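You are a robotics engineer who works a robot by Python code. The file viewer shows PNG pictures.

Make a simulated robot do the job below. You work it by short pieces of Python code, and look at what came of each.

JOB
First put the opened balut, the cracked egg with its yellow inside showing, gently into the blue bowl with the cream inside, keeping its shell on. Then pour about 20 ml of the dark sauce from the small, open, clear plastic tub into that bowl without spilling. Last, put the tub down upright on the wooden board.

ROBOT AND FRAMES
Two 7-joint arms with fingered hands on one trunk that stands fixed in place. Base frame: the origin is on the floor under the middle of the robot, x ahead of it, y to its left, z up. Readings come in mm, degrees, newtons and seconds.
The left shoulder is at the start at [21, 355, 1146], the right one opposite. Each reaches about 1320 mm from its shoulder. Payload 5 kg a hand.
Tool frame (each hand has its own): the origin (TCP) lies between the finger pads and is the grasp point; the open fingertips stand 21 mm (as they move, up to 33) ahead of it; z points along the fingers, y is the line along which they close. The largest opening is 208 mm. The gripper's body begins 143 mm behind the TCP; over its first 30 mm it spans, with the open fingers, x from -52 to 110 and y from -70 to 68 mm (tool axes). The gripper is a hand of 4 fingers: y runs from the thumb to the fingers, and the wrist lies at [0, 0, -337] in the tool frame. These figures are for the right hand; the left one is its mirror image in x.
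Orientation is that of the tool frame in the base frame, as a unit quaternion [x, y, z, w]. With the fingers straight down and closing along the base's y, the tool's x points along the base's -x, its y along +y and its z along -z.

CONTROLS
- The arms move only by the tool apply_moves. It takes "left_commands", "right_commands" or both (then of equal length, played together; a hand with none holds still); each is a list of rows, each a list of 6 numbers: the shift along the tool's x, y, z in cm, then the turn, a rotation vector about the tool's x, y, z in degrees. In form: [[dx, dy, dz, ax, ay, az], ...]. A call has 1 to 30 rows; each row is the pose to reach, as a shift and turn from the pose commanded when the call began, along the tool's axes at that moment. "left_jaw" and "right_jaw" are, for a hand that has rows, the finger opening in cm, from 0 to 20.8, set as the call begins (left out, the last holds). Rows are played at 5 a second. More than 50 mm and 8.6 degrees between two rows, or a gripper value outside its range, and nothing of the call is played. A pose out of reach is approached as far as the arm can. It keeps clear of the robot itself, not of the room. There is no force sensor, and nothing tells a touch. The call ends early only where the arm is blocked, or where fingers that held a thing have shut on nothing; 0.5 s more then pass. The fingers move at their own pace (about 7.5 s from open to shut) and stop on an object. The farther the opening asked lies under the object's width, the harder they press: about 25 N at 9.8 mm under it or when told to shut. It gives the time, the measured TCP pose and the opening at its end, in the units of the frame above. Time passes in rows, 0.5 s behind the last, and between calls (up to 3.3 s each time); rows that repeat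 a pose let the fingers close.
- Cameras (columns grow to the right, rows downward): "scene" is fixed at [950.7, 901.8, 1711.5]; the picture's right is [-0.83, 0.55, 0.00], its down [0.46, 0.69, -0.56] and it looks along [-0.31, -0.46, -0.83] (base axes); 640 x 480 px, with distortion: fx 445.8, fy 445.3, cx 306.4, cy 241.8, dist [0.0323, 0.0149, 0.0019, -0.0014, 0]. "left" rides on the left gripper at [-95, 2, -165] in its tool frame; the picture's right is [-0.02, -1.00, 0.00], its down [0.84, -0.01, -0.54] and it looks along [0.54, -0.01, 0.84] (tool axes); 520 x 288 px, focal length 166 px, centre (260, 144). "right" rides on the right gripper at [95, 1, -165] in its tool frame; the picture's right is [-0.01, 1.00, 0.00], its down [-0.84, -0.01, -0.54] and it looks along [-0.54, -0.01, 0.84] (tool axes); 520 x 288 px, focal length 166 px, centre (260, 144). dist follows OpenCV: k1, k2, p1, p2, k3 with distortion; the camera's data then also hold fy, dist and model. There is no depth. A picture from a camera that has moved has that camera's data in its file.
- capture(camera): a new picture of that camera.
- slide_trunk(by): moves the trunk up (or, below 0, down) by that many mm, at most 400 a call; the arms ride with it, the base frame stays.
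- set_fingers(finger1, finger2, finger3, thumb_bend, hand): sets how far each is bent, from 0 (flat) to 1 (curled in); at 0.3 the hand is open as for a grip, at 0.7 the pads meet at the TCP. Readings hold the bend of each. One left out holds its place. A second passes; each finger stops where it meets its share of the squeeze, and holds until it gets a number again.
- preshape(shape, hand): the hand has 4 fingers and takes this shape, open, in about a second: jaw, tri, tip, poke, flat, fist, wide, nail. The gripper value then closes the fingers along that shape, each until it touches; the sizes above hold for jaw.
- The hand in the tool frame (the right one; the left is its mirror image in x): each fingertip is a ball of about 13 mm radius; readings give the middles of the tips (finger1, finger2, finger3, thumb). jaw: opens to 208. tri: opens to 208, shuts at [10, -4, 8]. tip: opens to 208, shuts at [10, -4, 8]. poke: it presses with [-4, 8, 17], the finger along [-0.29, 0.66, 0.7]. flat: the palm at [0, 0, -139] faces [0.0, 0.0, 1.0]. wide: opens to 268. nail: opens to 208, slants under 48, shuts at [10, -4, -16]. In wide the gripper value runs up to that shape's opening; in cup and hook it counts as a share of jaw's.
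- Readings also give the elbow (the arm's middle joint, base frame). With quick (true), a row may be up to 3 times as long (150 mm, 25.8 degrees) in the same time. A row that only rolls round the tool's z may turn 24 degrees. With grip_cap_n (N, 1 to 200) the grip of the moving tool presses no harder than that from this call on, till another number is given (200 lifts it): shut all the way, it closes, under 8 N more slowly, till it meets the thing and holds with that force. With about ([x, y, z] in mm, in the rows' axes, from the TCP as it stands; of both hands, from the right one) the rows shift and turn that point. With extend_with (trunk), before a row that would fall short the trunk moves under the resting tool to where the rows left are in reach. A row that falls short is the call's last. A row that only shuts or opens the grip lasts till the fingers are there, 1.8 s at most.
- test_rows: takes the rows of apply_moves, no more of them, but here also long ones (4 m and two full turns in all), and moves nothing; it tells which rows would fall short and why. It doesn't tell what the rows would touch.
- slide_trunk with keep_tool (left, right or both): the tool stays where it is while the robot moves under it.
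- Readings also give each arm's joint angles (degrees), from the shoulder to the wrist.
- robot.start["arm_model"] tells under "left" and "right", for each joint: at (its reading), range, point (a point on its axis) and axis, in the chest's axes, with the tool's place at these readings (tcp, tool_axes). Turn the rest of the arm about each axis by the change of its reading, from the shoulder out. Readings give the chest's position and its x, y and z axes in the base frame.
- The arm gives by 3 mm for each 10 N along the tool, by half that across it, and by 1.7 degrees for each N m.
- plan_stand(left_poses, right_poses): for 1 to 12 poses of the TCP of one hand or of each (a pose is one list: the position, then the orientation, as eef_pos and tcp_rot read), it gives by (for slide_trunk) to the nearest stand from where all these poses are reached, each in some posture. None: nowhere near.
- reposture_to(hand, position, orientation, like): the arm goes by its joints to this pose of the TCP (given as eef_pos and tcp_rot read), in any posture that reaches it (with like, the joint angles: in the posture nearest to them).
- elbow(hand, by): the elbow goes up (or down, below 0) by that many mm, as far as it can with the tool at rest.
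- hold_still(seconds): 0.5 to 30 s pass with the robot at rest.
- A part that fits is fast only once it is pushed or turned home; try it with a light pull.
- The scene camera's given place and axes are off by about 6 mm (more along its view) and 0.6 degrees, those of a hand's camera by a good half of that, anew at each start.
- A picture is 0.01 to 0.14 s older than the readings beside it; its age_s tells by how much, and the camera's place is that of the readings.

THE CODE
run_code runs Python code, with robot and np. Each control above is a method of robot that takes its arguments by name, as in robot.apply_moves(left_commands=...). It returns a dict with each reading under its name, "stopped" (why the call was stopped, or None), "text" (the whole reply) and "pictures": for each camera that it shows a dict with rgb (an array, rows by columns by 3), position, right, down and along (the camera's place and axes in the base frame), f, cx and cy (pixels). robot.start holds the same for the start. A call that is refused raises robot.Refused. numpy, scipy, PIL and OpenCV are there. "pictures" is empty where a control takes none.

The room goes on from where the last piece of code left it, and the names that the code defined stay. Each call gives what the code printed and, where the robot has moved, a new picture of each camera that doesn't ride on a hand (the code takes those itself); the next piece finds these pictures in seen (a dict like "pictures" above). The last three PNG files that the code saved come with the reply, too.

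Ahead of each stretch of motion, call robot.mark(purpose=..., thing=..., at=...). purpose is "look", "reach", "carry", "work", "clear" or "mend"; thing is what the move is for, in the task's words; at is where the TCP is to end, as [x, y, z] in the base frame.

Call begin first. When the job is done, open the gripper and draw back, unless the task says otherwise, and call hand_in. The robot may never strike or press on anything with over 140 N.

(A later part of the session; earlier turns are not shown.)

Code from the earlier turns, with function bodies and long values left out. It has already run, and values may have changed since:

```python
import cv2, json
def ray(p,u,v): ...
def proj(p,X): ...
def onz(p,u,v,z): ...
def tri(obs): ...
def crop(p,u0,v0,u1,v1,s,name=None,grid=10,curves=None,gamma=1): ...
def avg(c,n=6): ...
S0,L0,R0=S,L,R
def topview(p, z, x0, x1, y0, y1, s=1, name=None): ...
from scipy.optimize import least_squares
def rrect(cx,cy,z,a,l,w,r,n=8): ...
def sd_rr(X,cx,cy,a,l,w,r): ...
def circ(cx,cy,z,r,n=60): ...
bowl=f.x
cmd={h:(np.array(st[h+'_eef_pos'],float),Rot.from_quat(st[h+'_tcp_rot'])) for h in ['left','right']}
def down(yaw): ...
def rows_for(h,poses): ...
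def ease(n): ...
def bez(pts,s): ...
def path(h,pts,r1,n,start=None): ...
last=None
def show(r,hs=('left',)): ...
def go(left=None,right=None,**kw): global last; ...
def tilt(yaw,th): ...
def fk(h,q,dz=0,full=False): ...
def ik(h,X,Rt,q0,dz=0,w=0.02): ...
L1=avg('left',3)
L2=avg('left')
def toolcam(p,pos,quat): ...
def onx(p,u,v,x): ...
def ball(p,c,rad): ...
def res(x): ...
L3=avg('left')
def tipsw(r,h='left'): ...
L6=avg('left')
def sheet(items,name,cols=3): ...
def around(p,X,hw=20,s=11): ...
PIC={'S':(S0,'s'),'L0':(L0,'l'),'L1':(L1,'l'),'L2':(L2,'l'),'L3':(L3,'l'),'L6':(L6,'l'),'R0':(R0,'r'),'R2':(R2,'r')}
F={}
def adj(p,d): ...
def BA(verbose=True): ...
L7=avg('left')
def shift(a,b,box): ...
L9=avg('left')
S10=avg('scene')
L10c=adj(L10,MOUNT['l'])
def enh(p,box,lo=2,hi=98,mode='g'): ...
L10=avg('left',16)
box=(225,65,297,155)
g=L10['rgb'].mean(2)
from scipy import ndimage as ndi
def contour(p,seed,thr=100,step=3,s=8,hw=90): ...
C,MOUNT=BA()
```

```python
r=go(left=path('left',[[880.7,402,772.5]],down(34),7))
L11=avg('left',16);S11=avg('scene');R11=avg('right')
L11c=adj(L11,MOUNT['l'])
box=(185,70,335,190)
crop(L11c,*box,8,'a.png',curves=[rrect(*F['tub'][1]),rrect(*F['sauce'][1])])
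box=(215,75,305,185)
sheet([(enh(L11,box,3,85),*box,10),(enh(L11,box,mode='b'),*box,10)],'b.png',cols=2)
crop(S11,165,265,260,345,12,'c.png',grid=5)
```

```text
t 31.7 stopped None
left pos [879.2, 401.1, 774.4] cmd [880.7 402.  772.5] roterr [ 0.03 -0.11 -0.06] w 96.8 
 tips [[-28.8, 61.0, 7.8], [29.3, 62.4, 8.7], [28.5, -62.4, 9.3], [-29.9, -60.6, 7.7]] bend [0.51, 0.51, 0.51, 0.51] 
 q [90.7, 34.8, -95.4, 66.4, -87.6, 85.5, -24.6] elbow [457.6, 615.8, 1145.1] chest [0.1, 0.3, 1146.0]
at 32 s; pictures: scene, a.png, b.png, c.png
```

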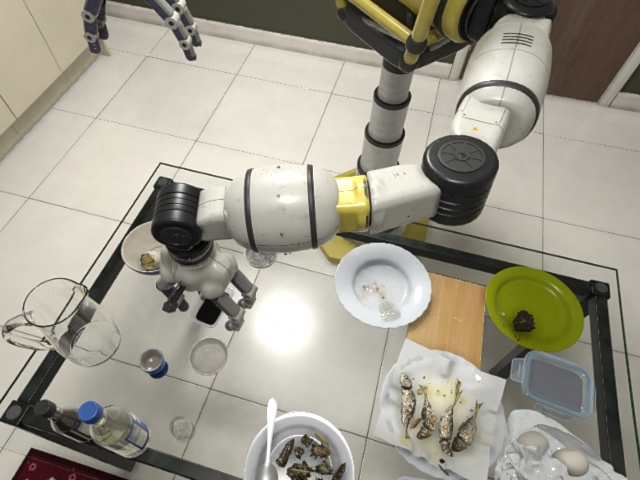

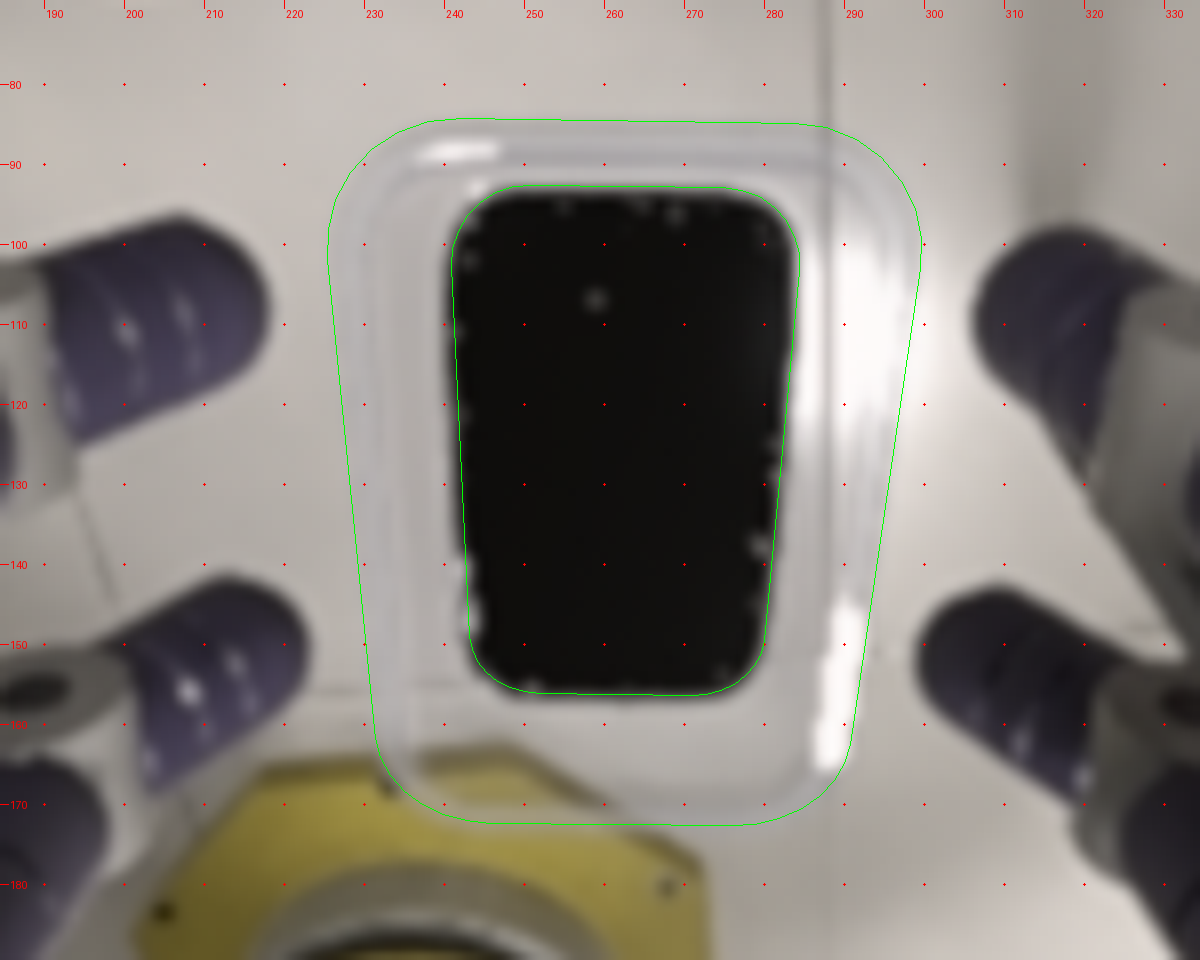

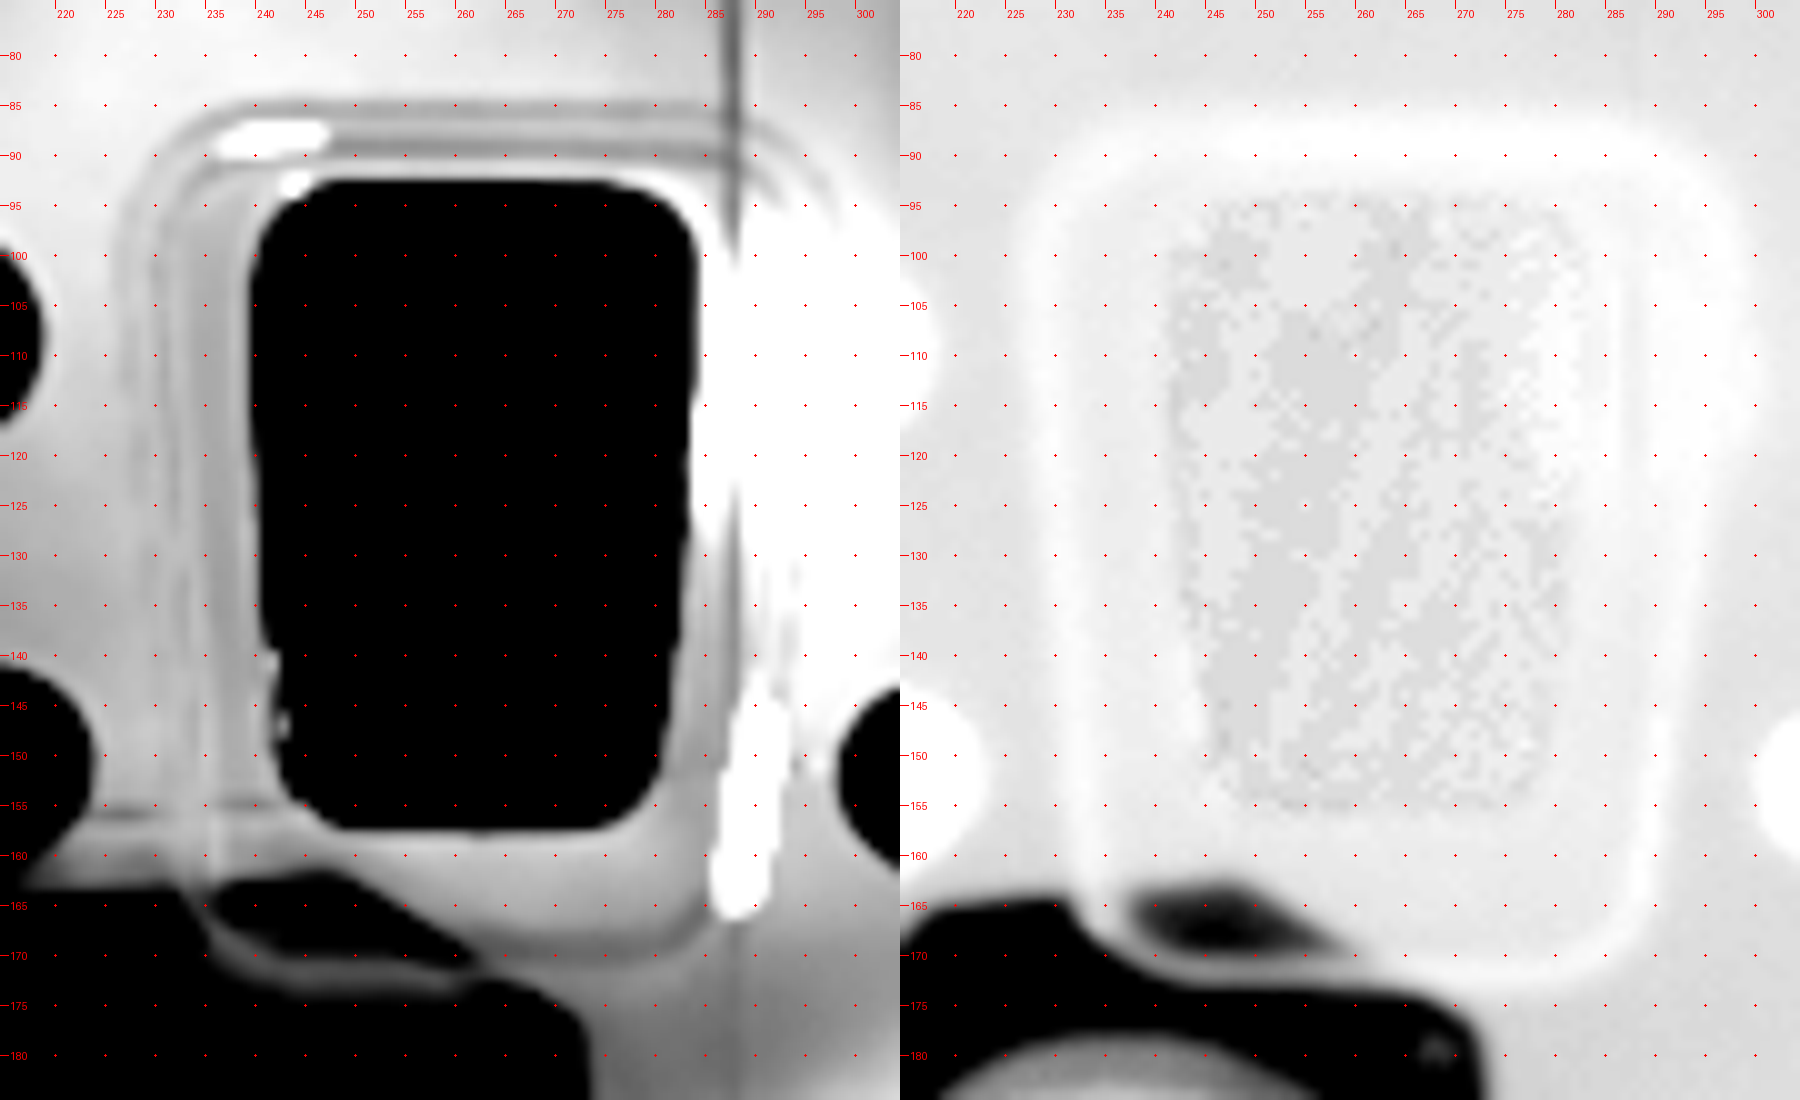

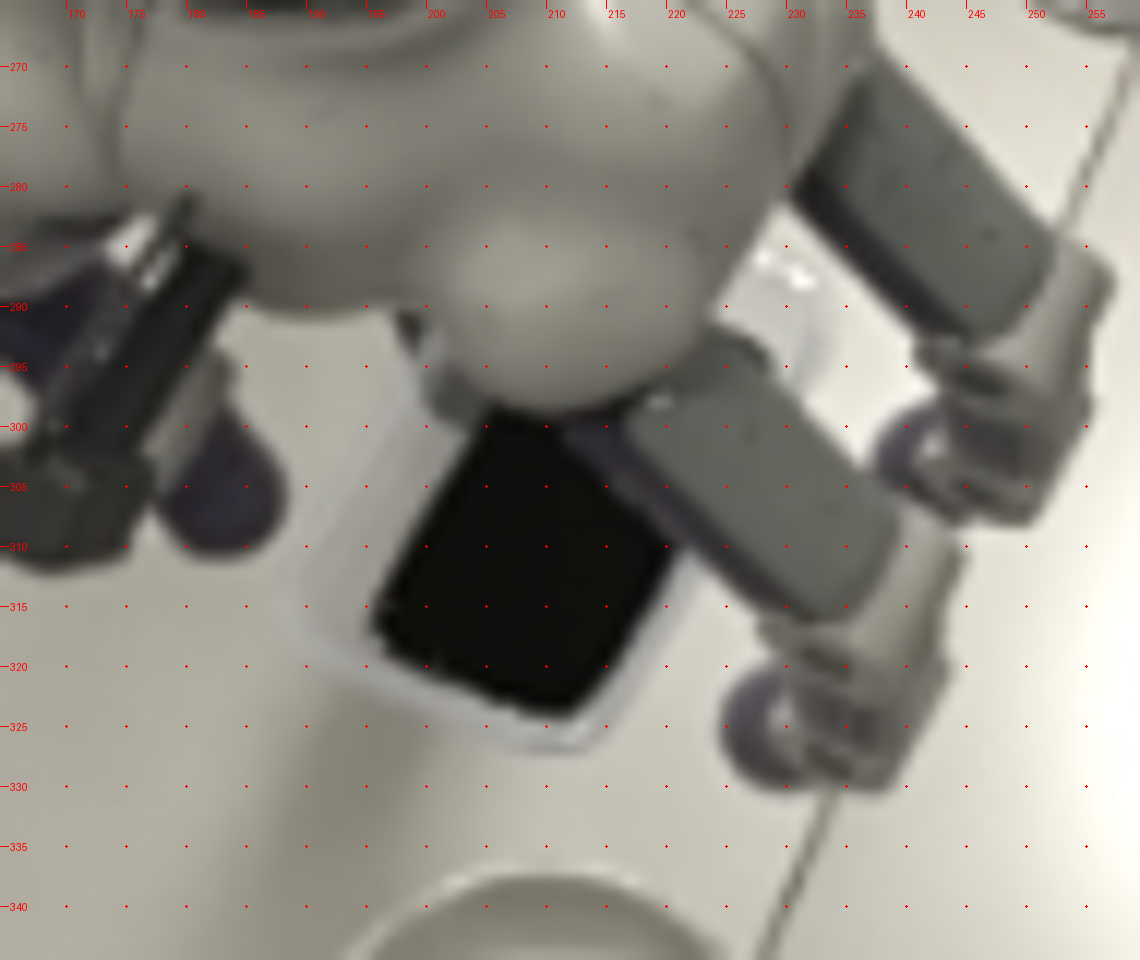

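```python
print(fk('left',[94.8, 34.8, -94.8, 66.4, -85.8, 89.5, -24.7])[0],fk('left',r['left_joint angles'])[0])
print(L11['position'],L10['position'])
PIC['L11']=(L11,'l')
F['tub'][2]['L11']=[(245,84.2),(260,84.3),(278,84.6),(292,87.2),(297.8,93.5),(225.2,101),(226.3,115),(228.3,135),(230.2,155),(227.7,92),(234,86),(245,174),(258,174.2),(275,174),(286,171),(291,160)]
F['tubin'][2]['L11']=[(255,89.6),(275,89.8),(289,91.5),(230.6,101),(231.8,120),(233.2,138),(233,93),(266,170),(276,170),(283,168.3)]
F['sauce'][2]['L11']=[tuple(q) for q in contour(L11,(260,125),step=7) if not(q[0]<248 and q[1]<98) and not (q[0]>278 and 98<q[1]<124) and not(q[0]<246 and 137<q[1]<150)]
C,MOUNT=BA()
for n in ['L10','L11']: print(C[n]['position'],adj(PIC[n][0],MOUNT['l'])['position'])
```

```text
[880.39 402.72 839.45] [879.72 402.71 773.21]
[956.5 457.  938.8] [ 959.2  456.4 1003.6]
rms 0.606708496808794
[[-4.02 -5.36 -6.37 -0.07  0.25 -0.55]
 [ 0.01  1.47 -2.29 -0.1  -0.18  0.01]
 [-0.38 -0.74 -2.01  0.21 -0.01 -0.04]]
corner [ 799.25 -107.72  744.67] +- [1.07 1.8  2.05]
cap [822.43 -42.32 737.28] +- [1.05 1.71 2.05]
cuprim [759.37 185.21 810.52] +- [0.89 1.35 1.73]
cupfoot [759.12 185.66 749.4   20.48] +- [0.95 1.44 1.88 0.37]
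bowl [932.99 210.83 817.2   74.52] +- [0.97 1.39 1.76 0.28]
ring [932.9  210.62 758.23  34.61] +- [1.11 1.58 2.16 0.64]
tub [880.56 402.31 778.44  33.81 112.7   74.64  17.78] +- [1.04 1.36 1.92 0.33 0.55 0.5  0.73]
sauce [880.88 402.03 759.5   33.84  85.85  49.45  11.95] +- [1.08 1.38 2.05 0.45 0.53 0.47 0.89]
eggtop [618.49 193.14 791.5 ] +- [1.01 1.39 2.04]
tubin [881.06 402.57 777.63  33.73 101.91  64.27  12.52] +- [1.09 1.39 2.04 0.43 0.67 0.71 0.88]
forkend [503.39 260.89 754.25] +- [1.31 1.6  2.05]
spoonend [491.91 314.56 750.59] +- [1.26 1.52 2.03]
[ 958.55  456.81 1006.88] [ 959.2   456.39 1006.32]
[956.32 456.72 940.75] [956.5  456.99 941.52]
at 32 s; pictures: none, as the robot has not moved
```

```python
r=go(left=[(np.array([880.7,402,773]),down(34))]*5,left_jaw=3.0,grip_cap_n=6)
L12=avg('left',16);S12=avg('scene',3)
L12c=adj(L12,MOUNT['l'])
crop(L12c,185,70,335,190,8,'a.png',curves=[rrect(*F['tub'][1]),rrect(*F['sauce'][1])])
crop(S12,165,265,260,345,12,'c.png',grid=5)
```

```text
t 33.6 stopped None
left pos [879.1, 401.4, 774.0] cmd [880.7 402.  773. ] roterr [ 0.22  0.07 -0.03] w 57.1 
 tips [[-28.4, 42.9, 9.3], [28.3, 41.8, 8.9], [29.2, -39.6, 8.0], [-30.0, -42.0, 7.4]] bend [0.58, 0.59, 0.6, 0.59] 
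 q [90.7, 34.7, -95.5, 66.3, -87.7, 85.6, -24.6] elbow [460.5, 614.2, 1147.3] chest [0.1, 0.4, 1145.9]
at 34 s; pictures: scene, a.png, c.png
```

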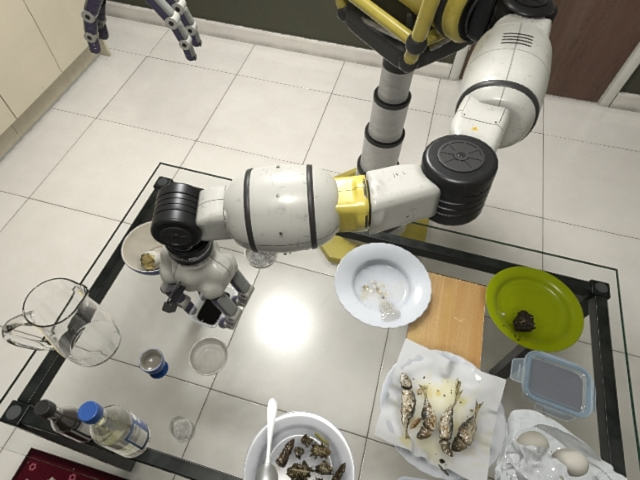

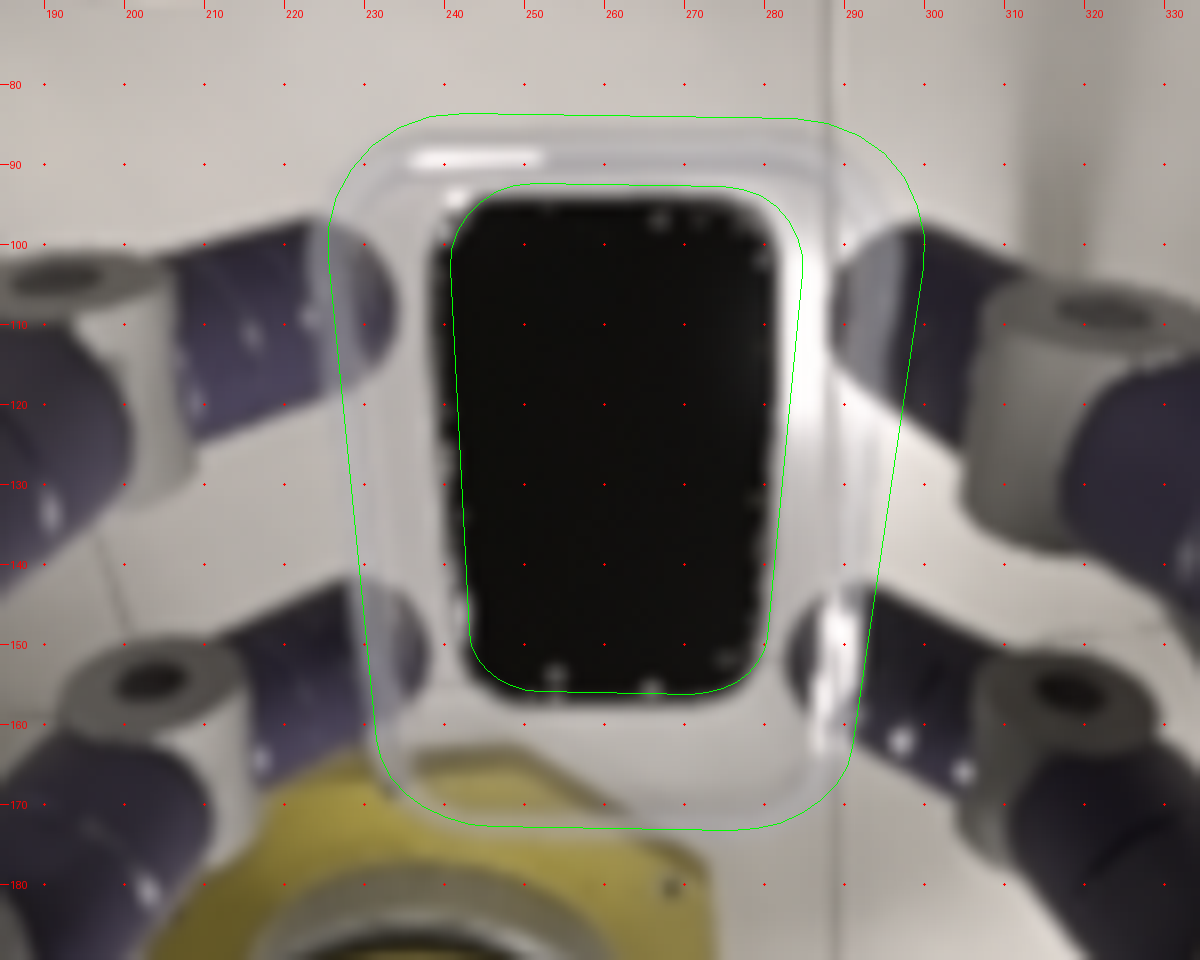

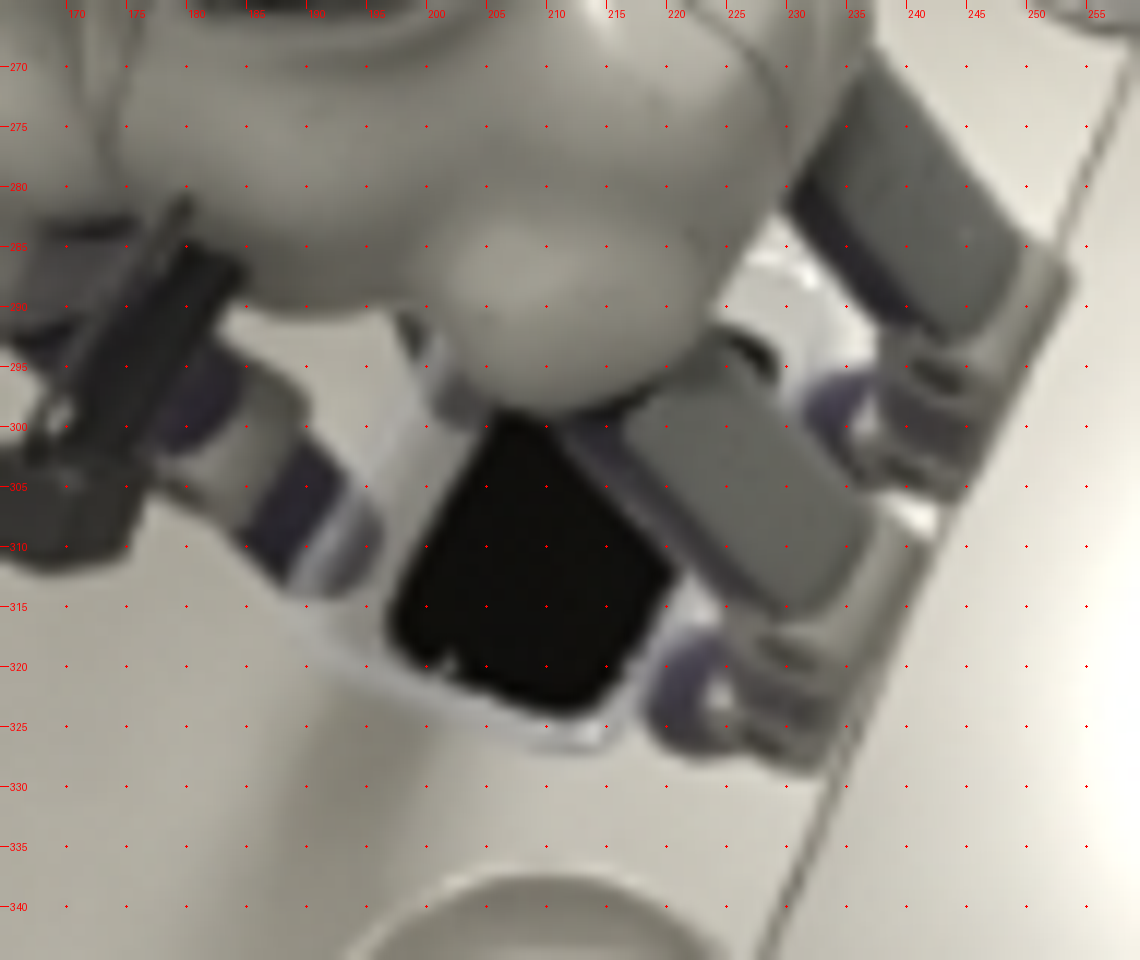

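```python
def tubgrid(Lr=102,Wr=64.3,rr_=13,k=0.42,D=27.3,h=0.5):
    x=np.arange(-Lr/2+h/2,Lr/2,h);y=np.arange(-Wr/2+h/2,Wr/2,h);X,Y=np.meshgrid(x,y,indexing='ij')
    dep=np.zeros_like(X)
    for d in np.arange(0.125,D,0.25):
        r_=rr_-0.08*d;qx=abs(X)-(Lr/2-k*d)+r_;qy=abs(Y)-(Wr/2-k*d)+r_
        dep+=0.25*((np.hypot(np.maximum(qx,0),np.maximum(qy,0))+np.minimum(np.maximum(qx,qy),0)-r_)<0)
    return X,Y,dep,h
G=tubgrid()
def vol(G,th,d0):  # surface lies d0 under the rim at the lip
    X,Y,dep,h=G;s=d0+(X.max()-X)*np.tan(np.radians(th));return (np.clip(dep-s,0,None)*(dep>0)).sum()*h*h/1000
print('V0',vol(G,0,18.2),'full',vol(G,0,0))
print([(t,round(vol(G,t,0),1),round(vol(G,t,-2),1)) for t in range(10,56,3)])
LIP=np.array([55.5,0,-5.])
def pourpose(th,lip=(924,202,845),yaw=34):
    Rt=tilt(yaw,th);return np.array(lip,float)-Rt.apply(LIP),Rt
pe,Re=pourpose(13,(924,202,848));print(pe)
n=20;pp=[]
for s in ease(n):
    X=bez([cmd['left'][0],[880.7,402,880],[890,385,885],[pe[0]-15,pe[1]+10,885],pe],s)
    u=np.clip((s-.15)/.85,0,1);pp.append((X,tilt(34,13*(u*u*(3-2*u)))))
for X,Rt in pp:
    w=X+Rt.apply([0,0,-337]);low=X+Rt.apply([39,-21,24]);ft=X+Rt.apply([29,-45,8])
    print(X.round(),round(np.linalg.norm(w-[21,355,1146])),low.round(),round(np.linalg.norm(low[:2]-[932.5,207.5])),round(ft[2]-13),round(np.linalg.norm(ft[:2]-[932.5,207.5])))
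print(robot.test_rows(left_commands=rows_for('left',pp+[pourpose(t) for t in (20,30,40,50,55)]))['text'])
```

```text
V0 32.992425 full 128.267625
[(10, np.float64(78.7), np.float64(89.5)), (13, np.float64(66.1), np.float64(76.4)), (16, np.float64(54.4), np.float64(64.0)), (19, np.float64(44.0), np.float64(52.6)), (22, np.float64(36.2), np.float64(43.5)), (25, np.float64(30.2), np.float64(36.5)), (28, np.float64(25.4), np.float64(30.9)), (31, np.float64(21.5), np.float64(26.4)), (34, np.float64(18.2), np.float64(22.5)), (37, np.float64(15.4), np.float64(19.3)), (40, np.float64(13.0), np.float64(16.4)), (43, np.float64(10.8), np.float64(13.9)), (46, np.float64(8.9), np.float64(11.7)), (49, np.float64(7.3), np.float64(9.7)), (52, np.float64(5.7), np.float64(7.9)), (55, np.float64(4.4), np.float64(6.2))]
[969.76 232.87 855.61]
[881. 402. 776.] 862 [860. 363. 752.] 171 755 150
[881. 402. 783.] 861 [860. 363. 759.] 171 762 150
[881. 402. 795.] 861 [860. 362. 771.] 171 774 149
[881. 401. 809.] 862 [861. 362. 785.] 170 788 148
[882. 399. 824.] 863 [862. 359. 800.] 168 803 146
[884. 395. 838.] 864 [864. 355. 814.] 163 817 142
[888. 388. 851.] 865 [867. 349. 827.] 155 830 134
[893. 377. 862.] 865 [873. 338. 837.] 144 840 122
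[900. 363. 870.] 866 [880. 325. 844.] 128 847 107
[908. 345. 875.] 867 [889. 307. 848.] 109 852 88
[918. 325. 877.] 869 [900. 288. 849.] 86 853 66
[929. 304. 877.] 873 [911. 267. 848.] 63 852 44
[939. 284. 876.] 878 [922. 247. 846.] 41 850 26
[948. 266. 873.] 884 [932. 230. 842.] 23 847 20
[956. 253. 869.] 890 [940. 217. 838.] 12 842 27
[962. 243. 865.] 894 [946. 207. 833.] 14 838 36
[966. 237. 862.] 898 [950. 202. 829.] 19 834 43
[968. 234. 858.] 900 [953. 199. 826.] 22 831 46
[969. 233. 856.] 901 [954. 198. 824.] 24 829 48
[970. 233. 856.] 902 [954. 197. 823.] 24 828 49
every row is in reach
left fingertips at the last pose, as now bent (base frame): [[950.0, 271.0, 906.0], [923.0, 252.0, 859.0], [968.0, 183.0, 859.0], [996.0, 201.0, 908.0]]
at 34 s; pictures: scene
```

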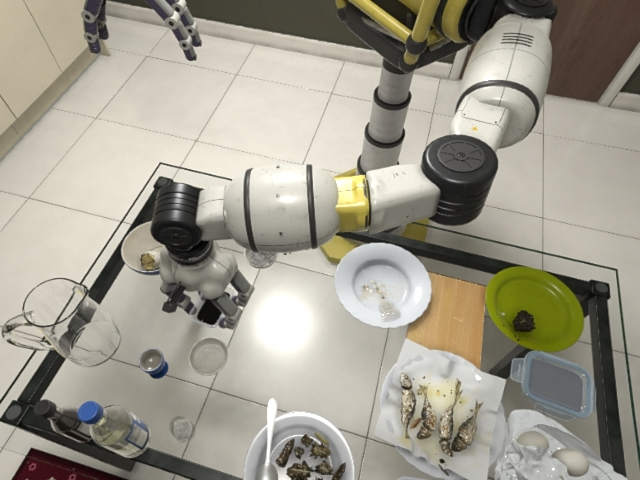

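```python
robot.mark(purpose='carry',thing='clear plastic tub of dark sauce',at=[float(v) for v in pe.round()])
r=go(left=pp)
def look(tag=None):
    global Lc,Sc,Rc
    Lc=adj(avg('left',10),MOUNT['l']);Sc=adj(avg('scene',4),MOUNT['s']);Rc=adj(avg('right',4),MOUNT['r'])
    OBS[tag]=(Lc,Sc,Rc,cmd['left'],last)
    crop(Lc,185,70,335,215,7,'a.png')
    sheet([(Sc,95,200,195,290,9,10),(Rc,245,170,320,245,11,10)],'b.png',cols=2)
OBS={}
look(13)
```

```text
t 37.8 stopped None
left pos [970.5, 231.9, 855.9] cmd [969.76 232.87 855.61] roterr [ 0.11  0.07 -0.18] w 57.0 
 tips [[-28.4, 42.9, 9.3], [28.3, 41.8, 8.9], [29.2, -39.6, 8.0], [-30.0, -42.0, 7.4]] bend [0.58, 0.59, 0.6, 0.59] 
 q [96.3, 15.6, -97.5, 55.3, -94.4, 84.9, -16.4] elbow [520.2, 456.6, 1190.4] chest [0.9, 0.2, 1143.4]
at 39 s; pictures: scene, a.png, b.png
```

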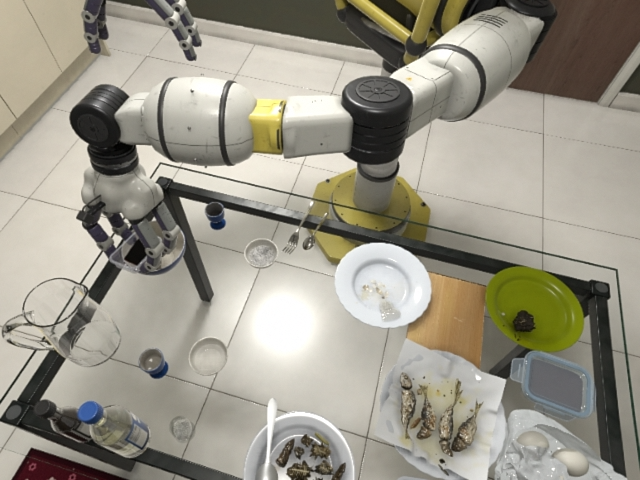

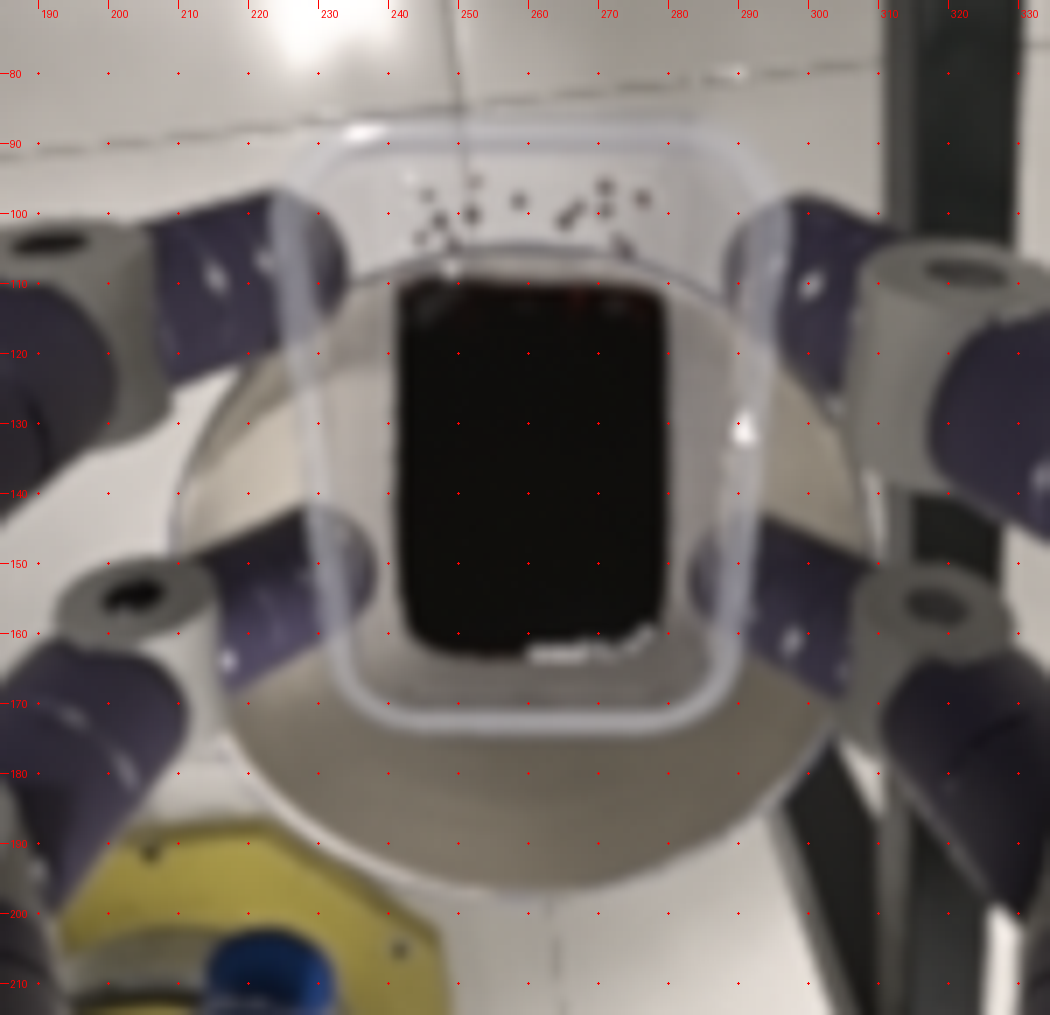

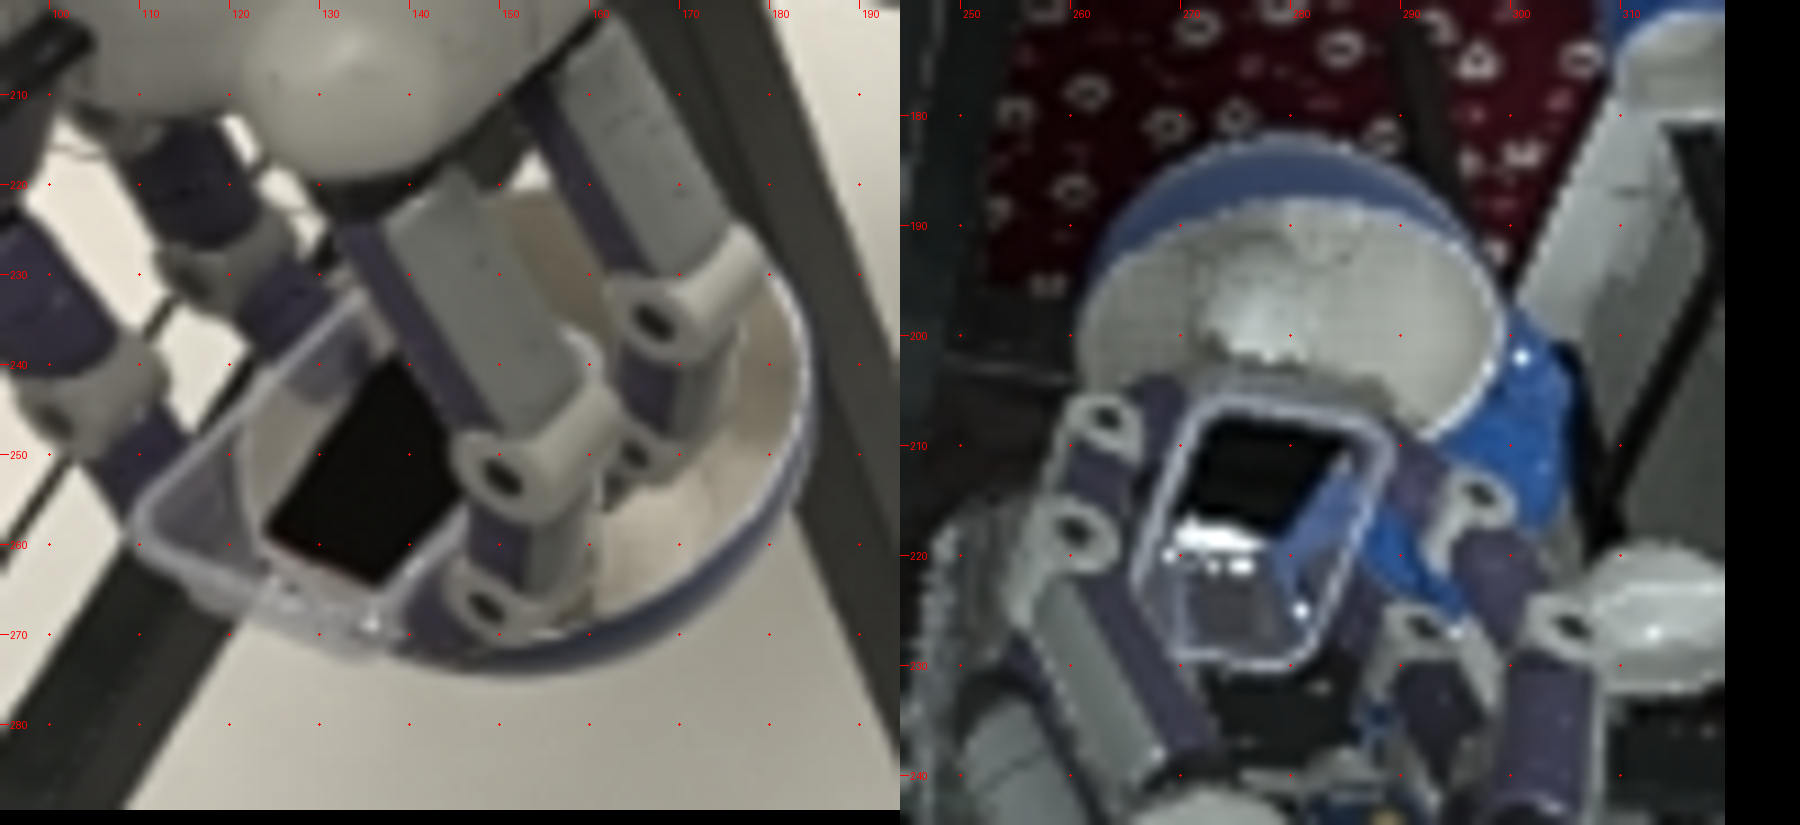

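```python
# camera in the tool frame, averaged over the poses so far
tc=[toolcam(adj(p,MOUNT['l']),np.array(X,float),Rt.as_quat()) for p,X,Rt in [(L2,[620,196,940],down(30)),(L3,[621,195,794],down(30)),(L6,[934,212,880],down(30)),(L7,[932.7,211,803],down(30)),(L9,[933.2,210.2,865],down(30)),(L10,[880,402,840],down(34)),(L11,[880.7,402,772.5],down(34))]]
TC=dict(tc[0])
for k in ['position','right','down','along']: TC[k]=np.mean([t[k] for t in tc],0)
print(TC['position'])
def intool(p): q=dict(TC);q['rgb']=p['rgb'];return q
T=intool(Lc)
rimpts=[(245,85.8),(260,85.7),(278,85.7),(223.3,102),(224.8,114),(228.3,145),(230.3,160),(234,170),(243,174.3),(260,174.5),(277,174.2),(286,171),(290.8,160),(292.6,146),(296.3,115),(297.3,102)]
f=least_squares(lambda x:[sd_rr(onz(T,u,v,x[2]),x[0],x[1],x[3],112.7,74.7,17.8) for u,v in rimpts],[0,0,-5,0]);print('rim in tool',f.x,f.fun);RT=f.x
def wedge(p,th,seed=(260,150),thr=None,zf=None):
    T=intool(p);g=p['rgb'].max(2).astype(float)
    c=contour(p,seed,thr or 70,step=1)
    for u in (247,254,261,268,275):
        col=g[:,u-1:u+2].mean(1);v=seed[1]
        while col[v]<45:v-=1
        hi=col[v-4:v].max();t=(hi+15)/2
        while col[v]<t:v-=1
        vh=v+(col[v]-t)/(col[v]-col[v+1]);v=seed[1]
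        while col[v]<40:v+=1
        hi=col[v:v+3].max();t=(hi+15)/2
        while col[v]<t:v+=1
        vl=v-(col[v]-t)/(col[v]-col[v-1])
        H=onz(T,u,vh,zf)
        o,d=ray(T,u,vl);n=np.array([np.sin(np.radians(th)),0,np.cos(np.radians(th))]);Lp=o+d*((H-o)@n)/(d@n)
        print(u,round(vh,1),round(vl,1),'heel',H,'lip side',Lp,'wall x there',round(RT[0]+51-0.42*(Lp[2]-RT[2]),1))
wedge(Lc,13,zf=RT[2]+27.5)
for d0 in (6,7,8,9,10): print(d0,'heel x',round(51-(27.3-d0)/np.tan(np.radians(13)),1),vol(G,13,d0))
g=Lc['rgb'].max(2).astype(float)
for v in (113,120,130,140,150):
    row=g[v];ul=np.where(row[235:260]>85)[0].max()+235 if (row[235:260]>85).any() else None
    print(v,row[236:246].round(),row[276:286].round())
```

```text
[ -95.16    2.27 -166.89]
rim in tool [-0.33  0.77 -5.24 -1.08] [ 0.11  0.15  0.09 -0.24 -0.38  0.12  0.02  0.05  0.16  0.2  -0.18  0.08 -0.04  0.07 -0.01 -0.47]
247 109.3 162.4 heel [-22.75  17.26  22.26] lip side [45.7  18.07  6.46] wall x there 45.8
254 109.4 163.6 heel [-22.71   8.89  22.26] lip side [47.28  8.71  6.1 ] wall x there 45.9
261 109.9 161.6 heel [-22.26   0.52  22.26] lip side [44.4  -0.63  6.87] wall x there 45.6
268 109.9 161.2 heel [-22.34  -7.86  22.26] lip side [43.56 -9.96  7.04] wall x there 45.5
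275 110.5 159.9 heel [-21.74 -16.28  22.26] lip side [ 41.75 -19.23   7.6 ] wall x there 45.3
6 heel x -41.3 38.2118443414754
7 heel x -36.9 33.99082116024774
8 heel x -32.6 30.003403215209467
9 heel x -28.3 26.27958559688726
10 heel x -23.9 22.8261833099553
113 [160. 153. 149. 148. 134.  91.  43.  24.  30.  37.] [ 22.  21.  26.  58. 103. 133. 140. 143. 148. 146.]
120 [139. 139. 140. 144. 131.  85.  33.  13.  14.  14.] [ 14.  14.  14.  30.  76. 115. 126. 127. 129. 130.]
130 [176. 174. 174. 173. 153.  99.  38.  13.  14.  14.] [ 14.  15.  14.  29.  74. 117. 134. 136. 135. 136.]
140 [174. 171. 170. 165. 139.  85.  32.  14.  15.  15.] [ 15.  15.  14.  27.  71. 116. 138. 141. 139. 138.]
150 [ 87.  78. 103. 146. 151. 102.  40.  14.  15.  15.] [ 15.  15.  14.  29.  75. 120. 130. 103.  84.  87.]
at 39 s; pictures: none, as the robot has not moved
```

```python
tb=F['tub'][1];Rtub=down(tb[3])
def loc(X): return Rtub.inv().apply(X-np.array([tb[0],tb[1],778.2]))
for z in (749.5,752,755):
    print(z,[loc(onz(C['L6'],u,v,z)).round(1) for u,v in [(152.2,42),(157.6,57),(163.5,75),(169,91)]],[loc(onz(C['R0'],u,v,z)).round(1) for u,v in [(327,160.3),(334,160)]],[loc(onz(C['R2'],u,v,z)).round(1) for u,v in [(313,199.4),(318,199.8)]])
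TS=toolcam(Sc,cmd['left'][0],cmd['left'][1].as_quat());TR=toolcam(Rc,cmd['left'][0],cmd['left'][1].as_quat())
print(tri([(T,241.3,109.8),(TS,136.6,265.2)]),tri([(T,279.7,111),(TS,123.8,258)]))
rim=rrect(RT[0],RT[1],RT[2],RT[3],112.7,74.7,17.8)
c=contour(Lc,(260,140),75,1)
def onplane(p,u,v,th,z0):  # surface through (0,0,z0) in the tool frame
    o,d=ray(p,u,v);n=np.array([np.sin(np.radians(th)),0,np.cos(np.radians(th))]);return o+d*((np.array([0,0,z0])-o)@n)/(d@n)
crop(TS,100,220,175,280,16,'a.png',grid=5,curves=[rim]+[np.array([onplane(T,u,v,13,z) for u,v in c]) for z in (12,17)])
crop(TR,260,198,298,236,26,'b.png',grid=5,curves=[rim]+[np.array([onplane(T,u,v,13,z) for u,v in c]) for z in (12,17)])
box=(85,15,180,115)
crop(enh(L6,box,1,99),*box,10,'c.png',grid=5)
```

```text
749.5 [array([-36.3, -25.4,  28.7]), array([-15.8, -25.8,  28.7]), array([ 11.2, -25.4,  28.7]), array([ 37.8, -25.4,  28.7])] [array([ 46.5, -12.1,  28.7]), array([43.4, 15.1, 28.7])] [array([ 42.8, -17.9,  28.7]), array([47. ,  4.3, 28.7])]
752 [array([-36.3, -26.8,  26.2]), array([-15.9, -27.2,  26.2]), array([ 10.8, -26.8,  26.2]), array([ 37.3, -26.8,  26.2])] [array([ 48.6, -13. ,  26.2]), array([45.6, 14.1, 26.2])] [array([ 45.4, -19.9,  26.2]), array([49.6,  2.1, 26.2])]
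755 [array([-36.2, -28.5,  23.2]), array([-16.1, -28.9,  23.2]), array([ 10.4, -28.5,  23.2]), array([ 36.6, -28.5,  23.2])] [array([ 51.2, -14.1,  23.2]), array([48.2, 12.8, 23.2])] [array([ 48.5, -22.4,  23.2]), array([52.6, -0.4, 23.2])]
(array([-29.19,  21.89,   7.36]), [1.4, 1.4]) (array([-23.51, -20.18,  12.55]), [1.5, 1.5])
at 39 s; pictures: a.png, b.png, c.png
```

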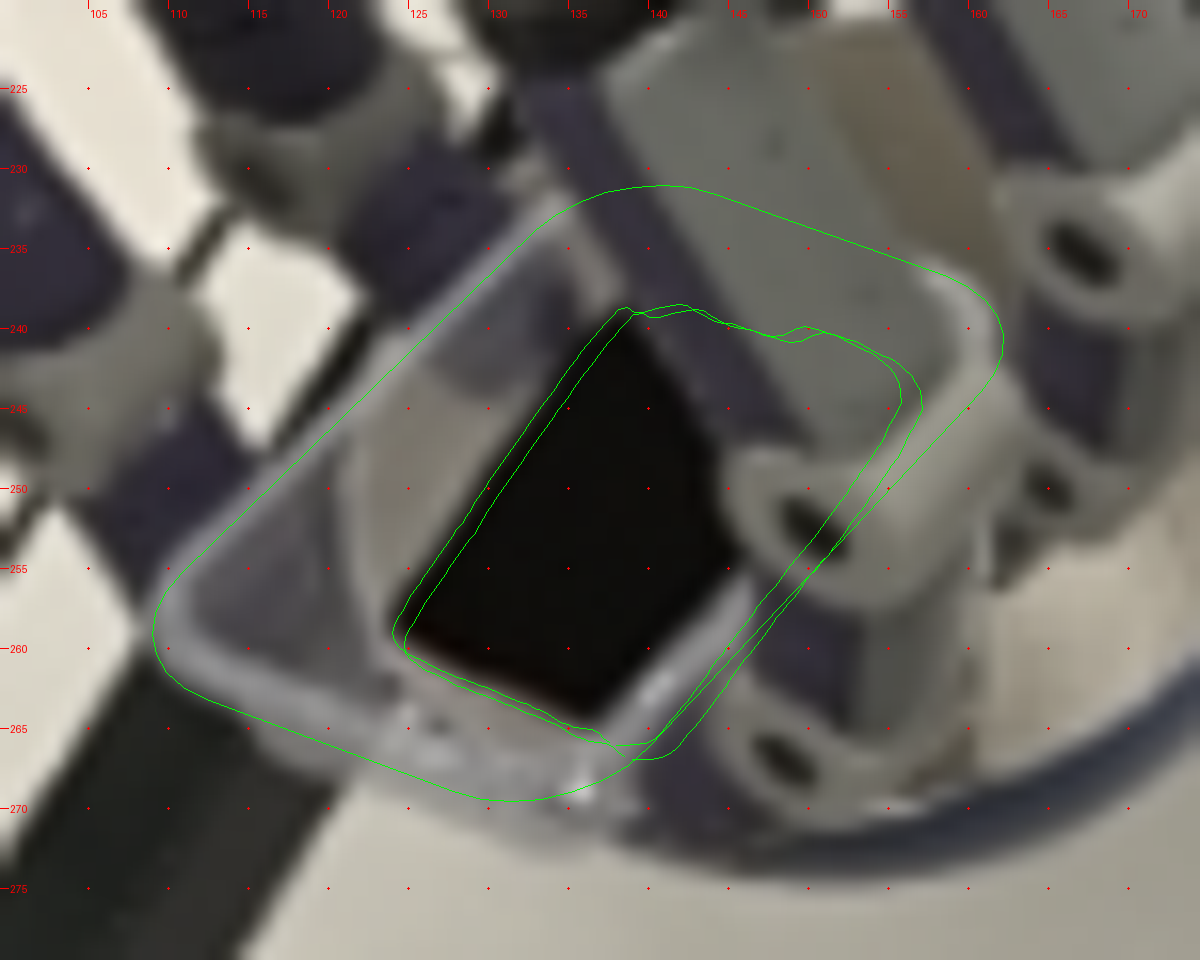

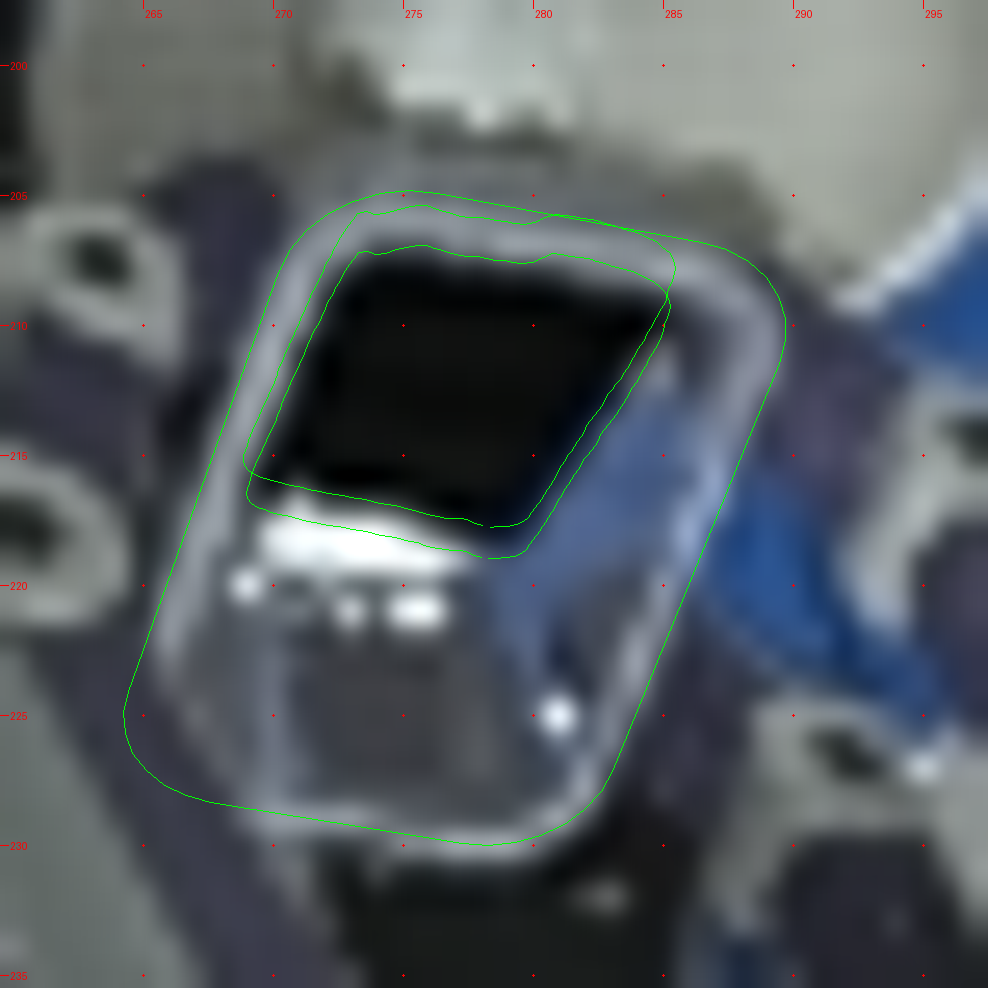

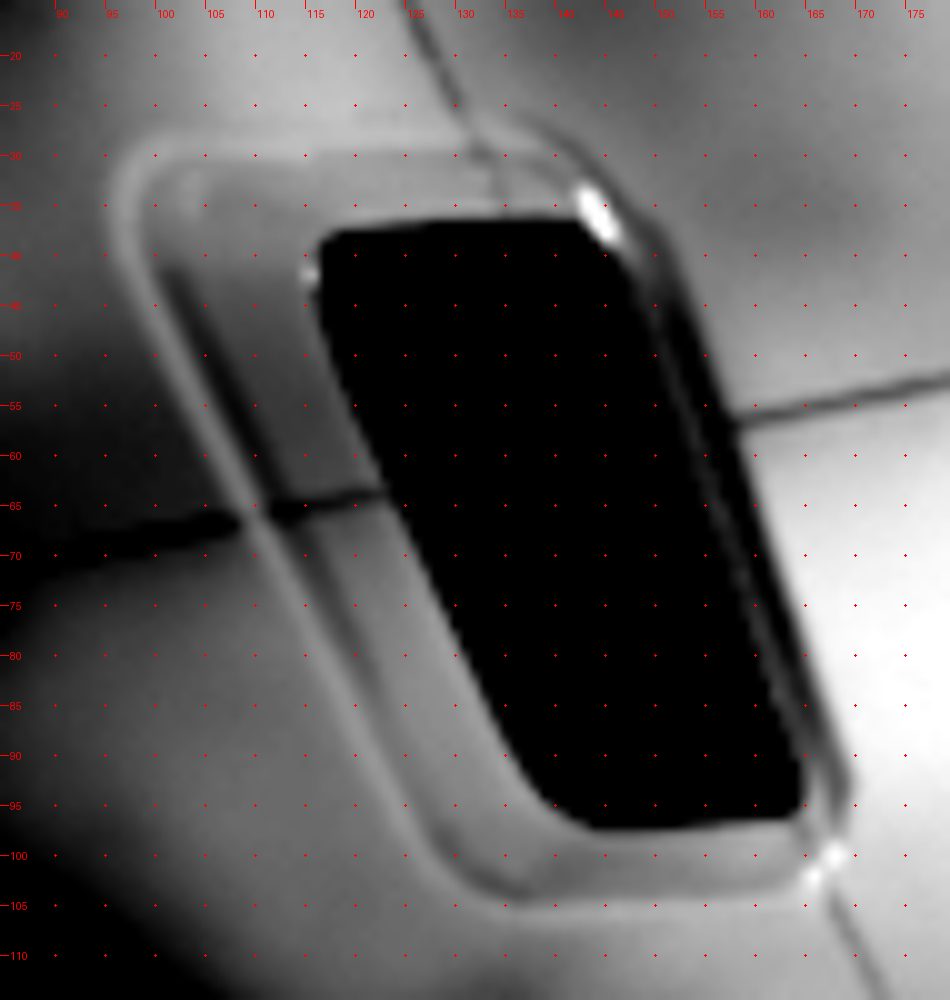

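```python
ths=[14,16.5,19.5,22,24,25.5]+list(np.linspace(26.7,40,16))
pp=[pourpose(t,(924,202,np.interp(t,[13,25,40,55],[848,842,838,836]))) for t in ths]
for X,Rt in pp[::4]+pp[-1:]: print((X+Rt.apply([44.5,0,23.5])).round(),round((X+Rt.apply([29,45,8]))[2]-13),round((X+Rt.apply([42,66,5]))[2]))
robot.mark(purpose='work',thing='dark sauce, poured into the blue bowl',at=[float(v) for v in pp[-1][0].round()])
r=go(left=pp)
look(40)
```

```text
[939. 212. 823.] 828 841
[942. 214. 821.] 828 839
[943. 215. 821.] 829 839
[944. 216. 822.] 830 839
[945. 216. 822.] 831 839
[946. 217. 823.] 832 839
[946. 217. 823.] 832 839
t 43.4 stopped None
left pos [961.2, 227.1, 868.7] cmd [961.91 227.57 869.84] roterr [-0.05  0.12  0.03] w 57.6 
 tips [[-28.9, 41.6, 7.9], [28.8, 41.0, 8.9], [28.6, -42.1, 7.8], [-30.0, -42.0, 7.4]] bend [0.59, 0.59, 0.59, 0.59] 
 q [100.5, 18.1, -108.2, 79.5, -117.7, 81.9, 10.0] elbow [508.4, 479.9, 1224.6] chest [0.6, 0.1, 1144.8]
at 48 s; pictures: scene, a.png, b.png
```

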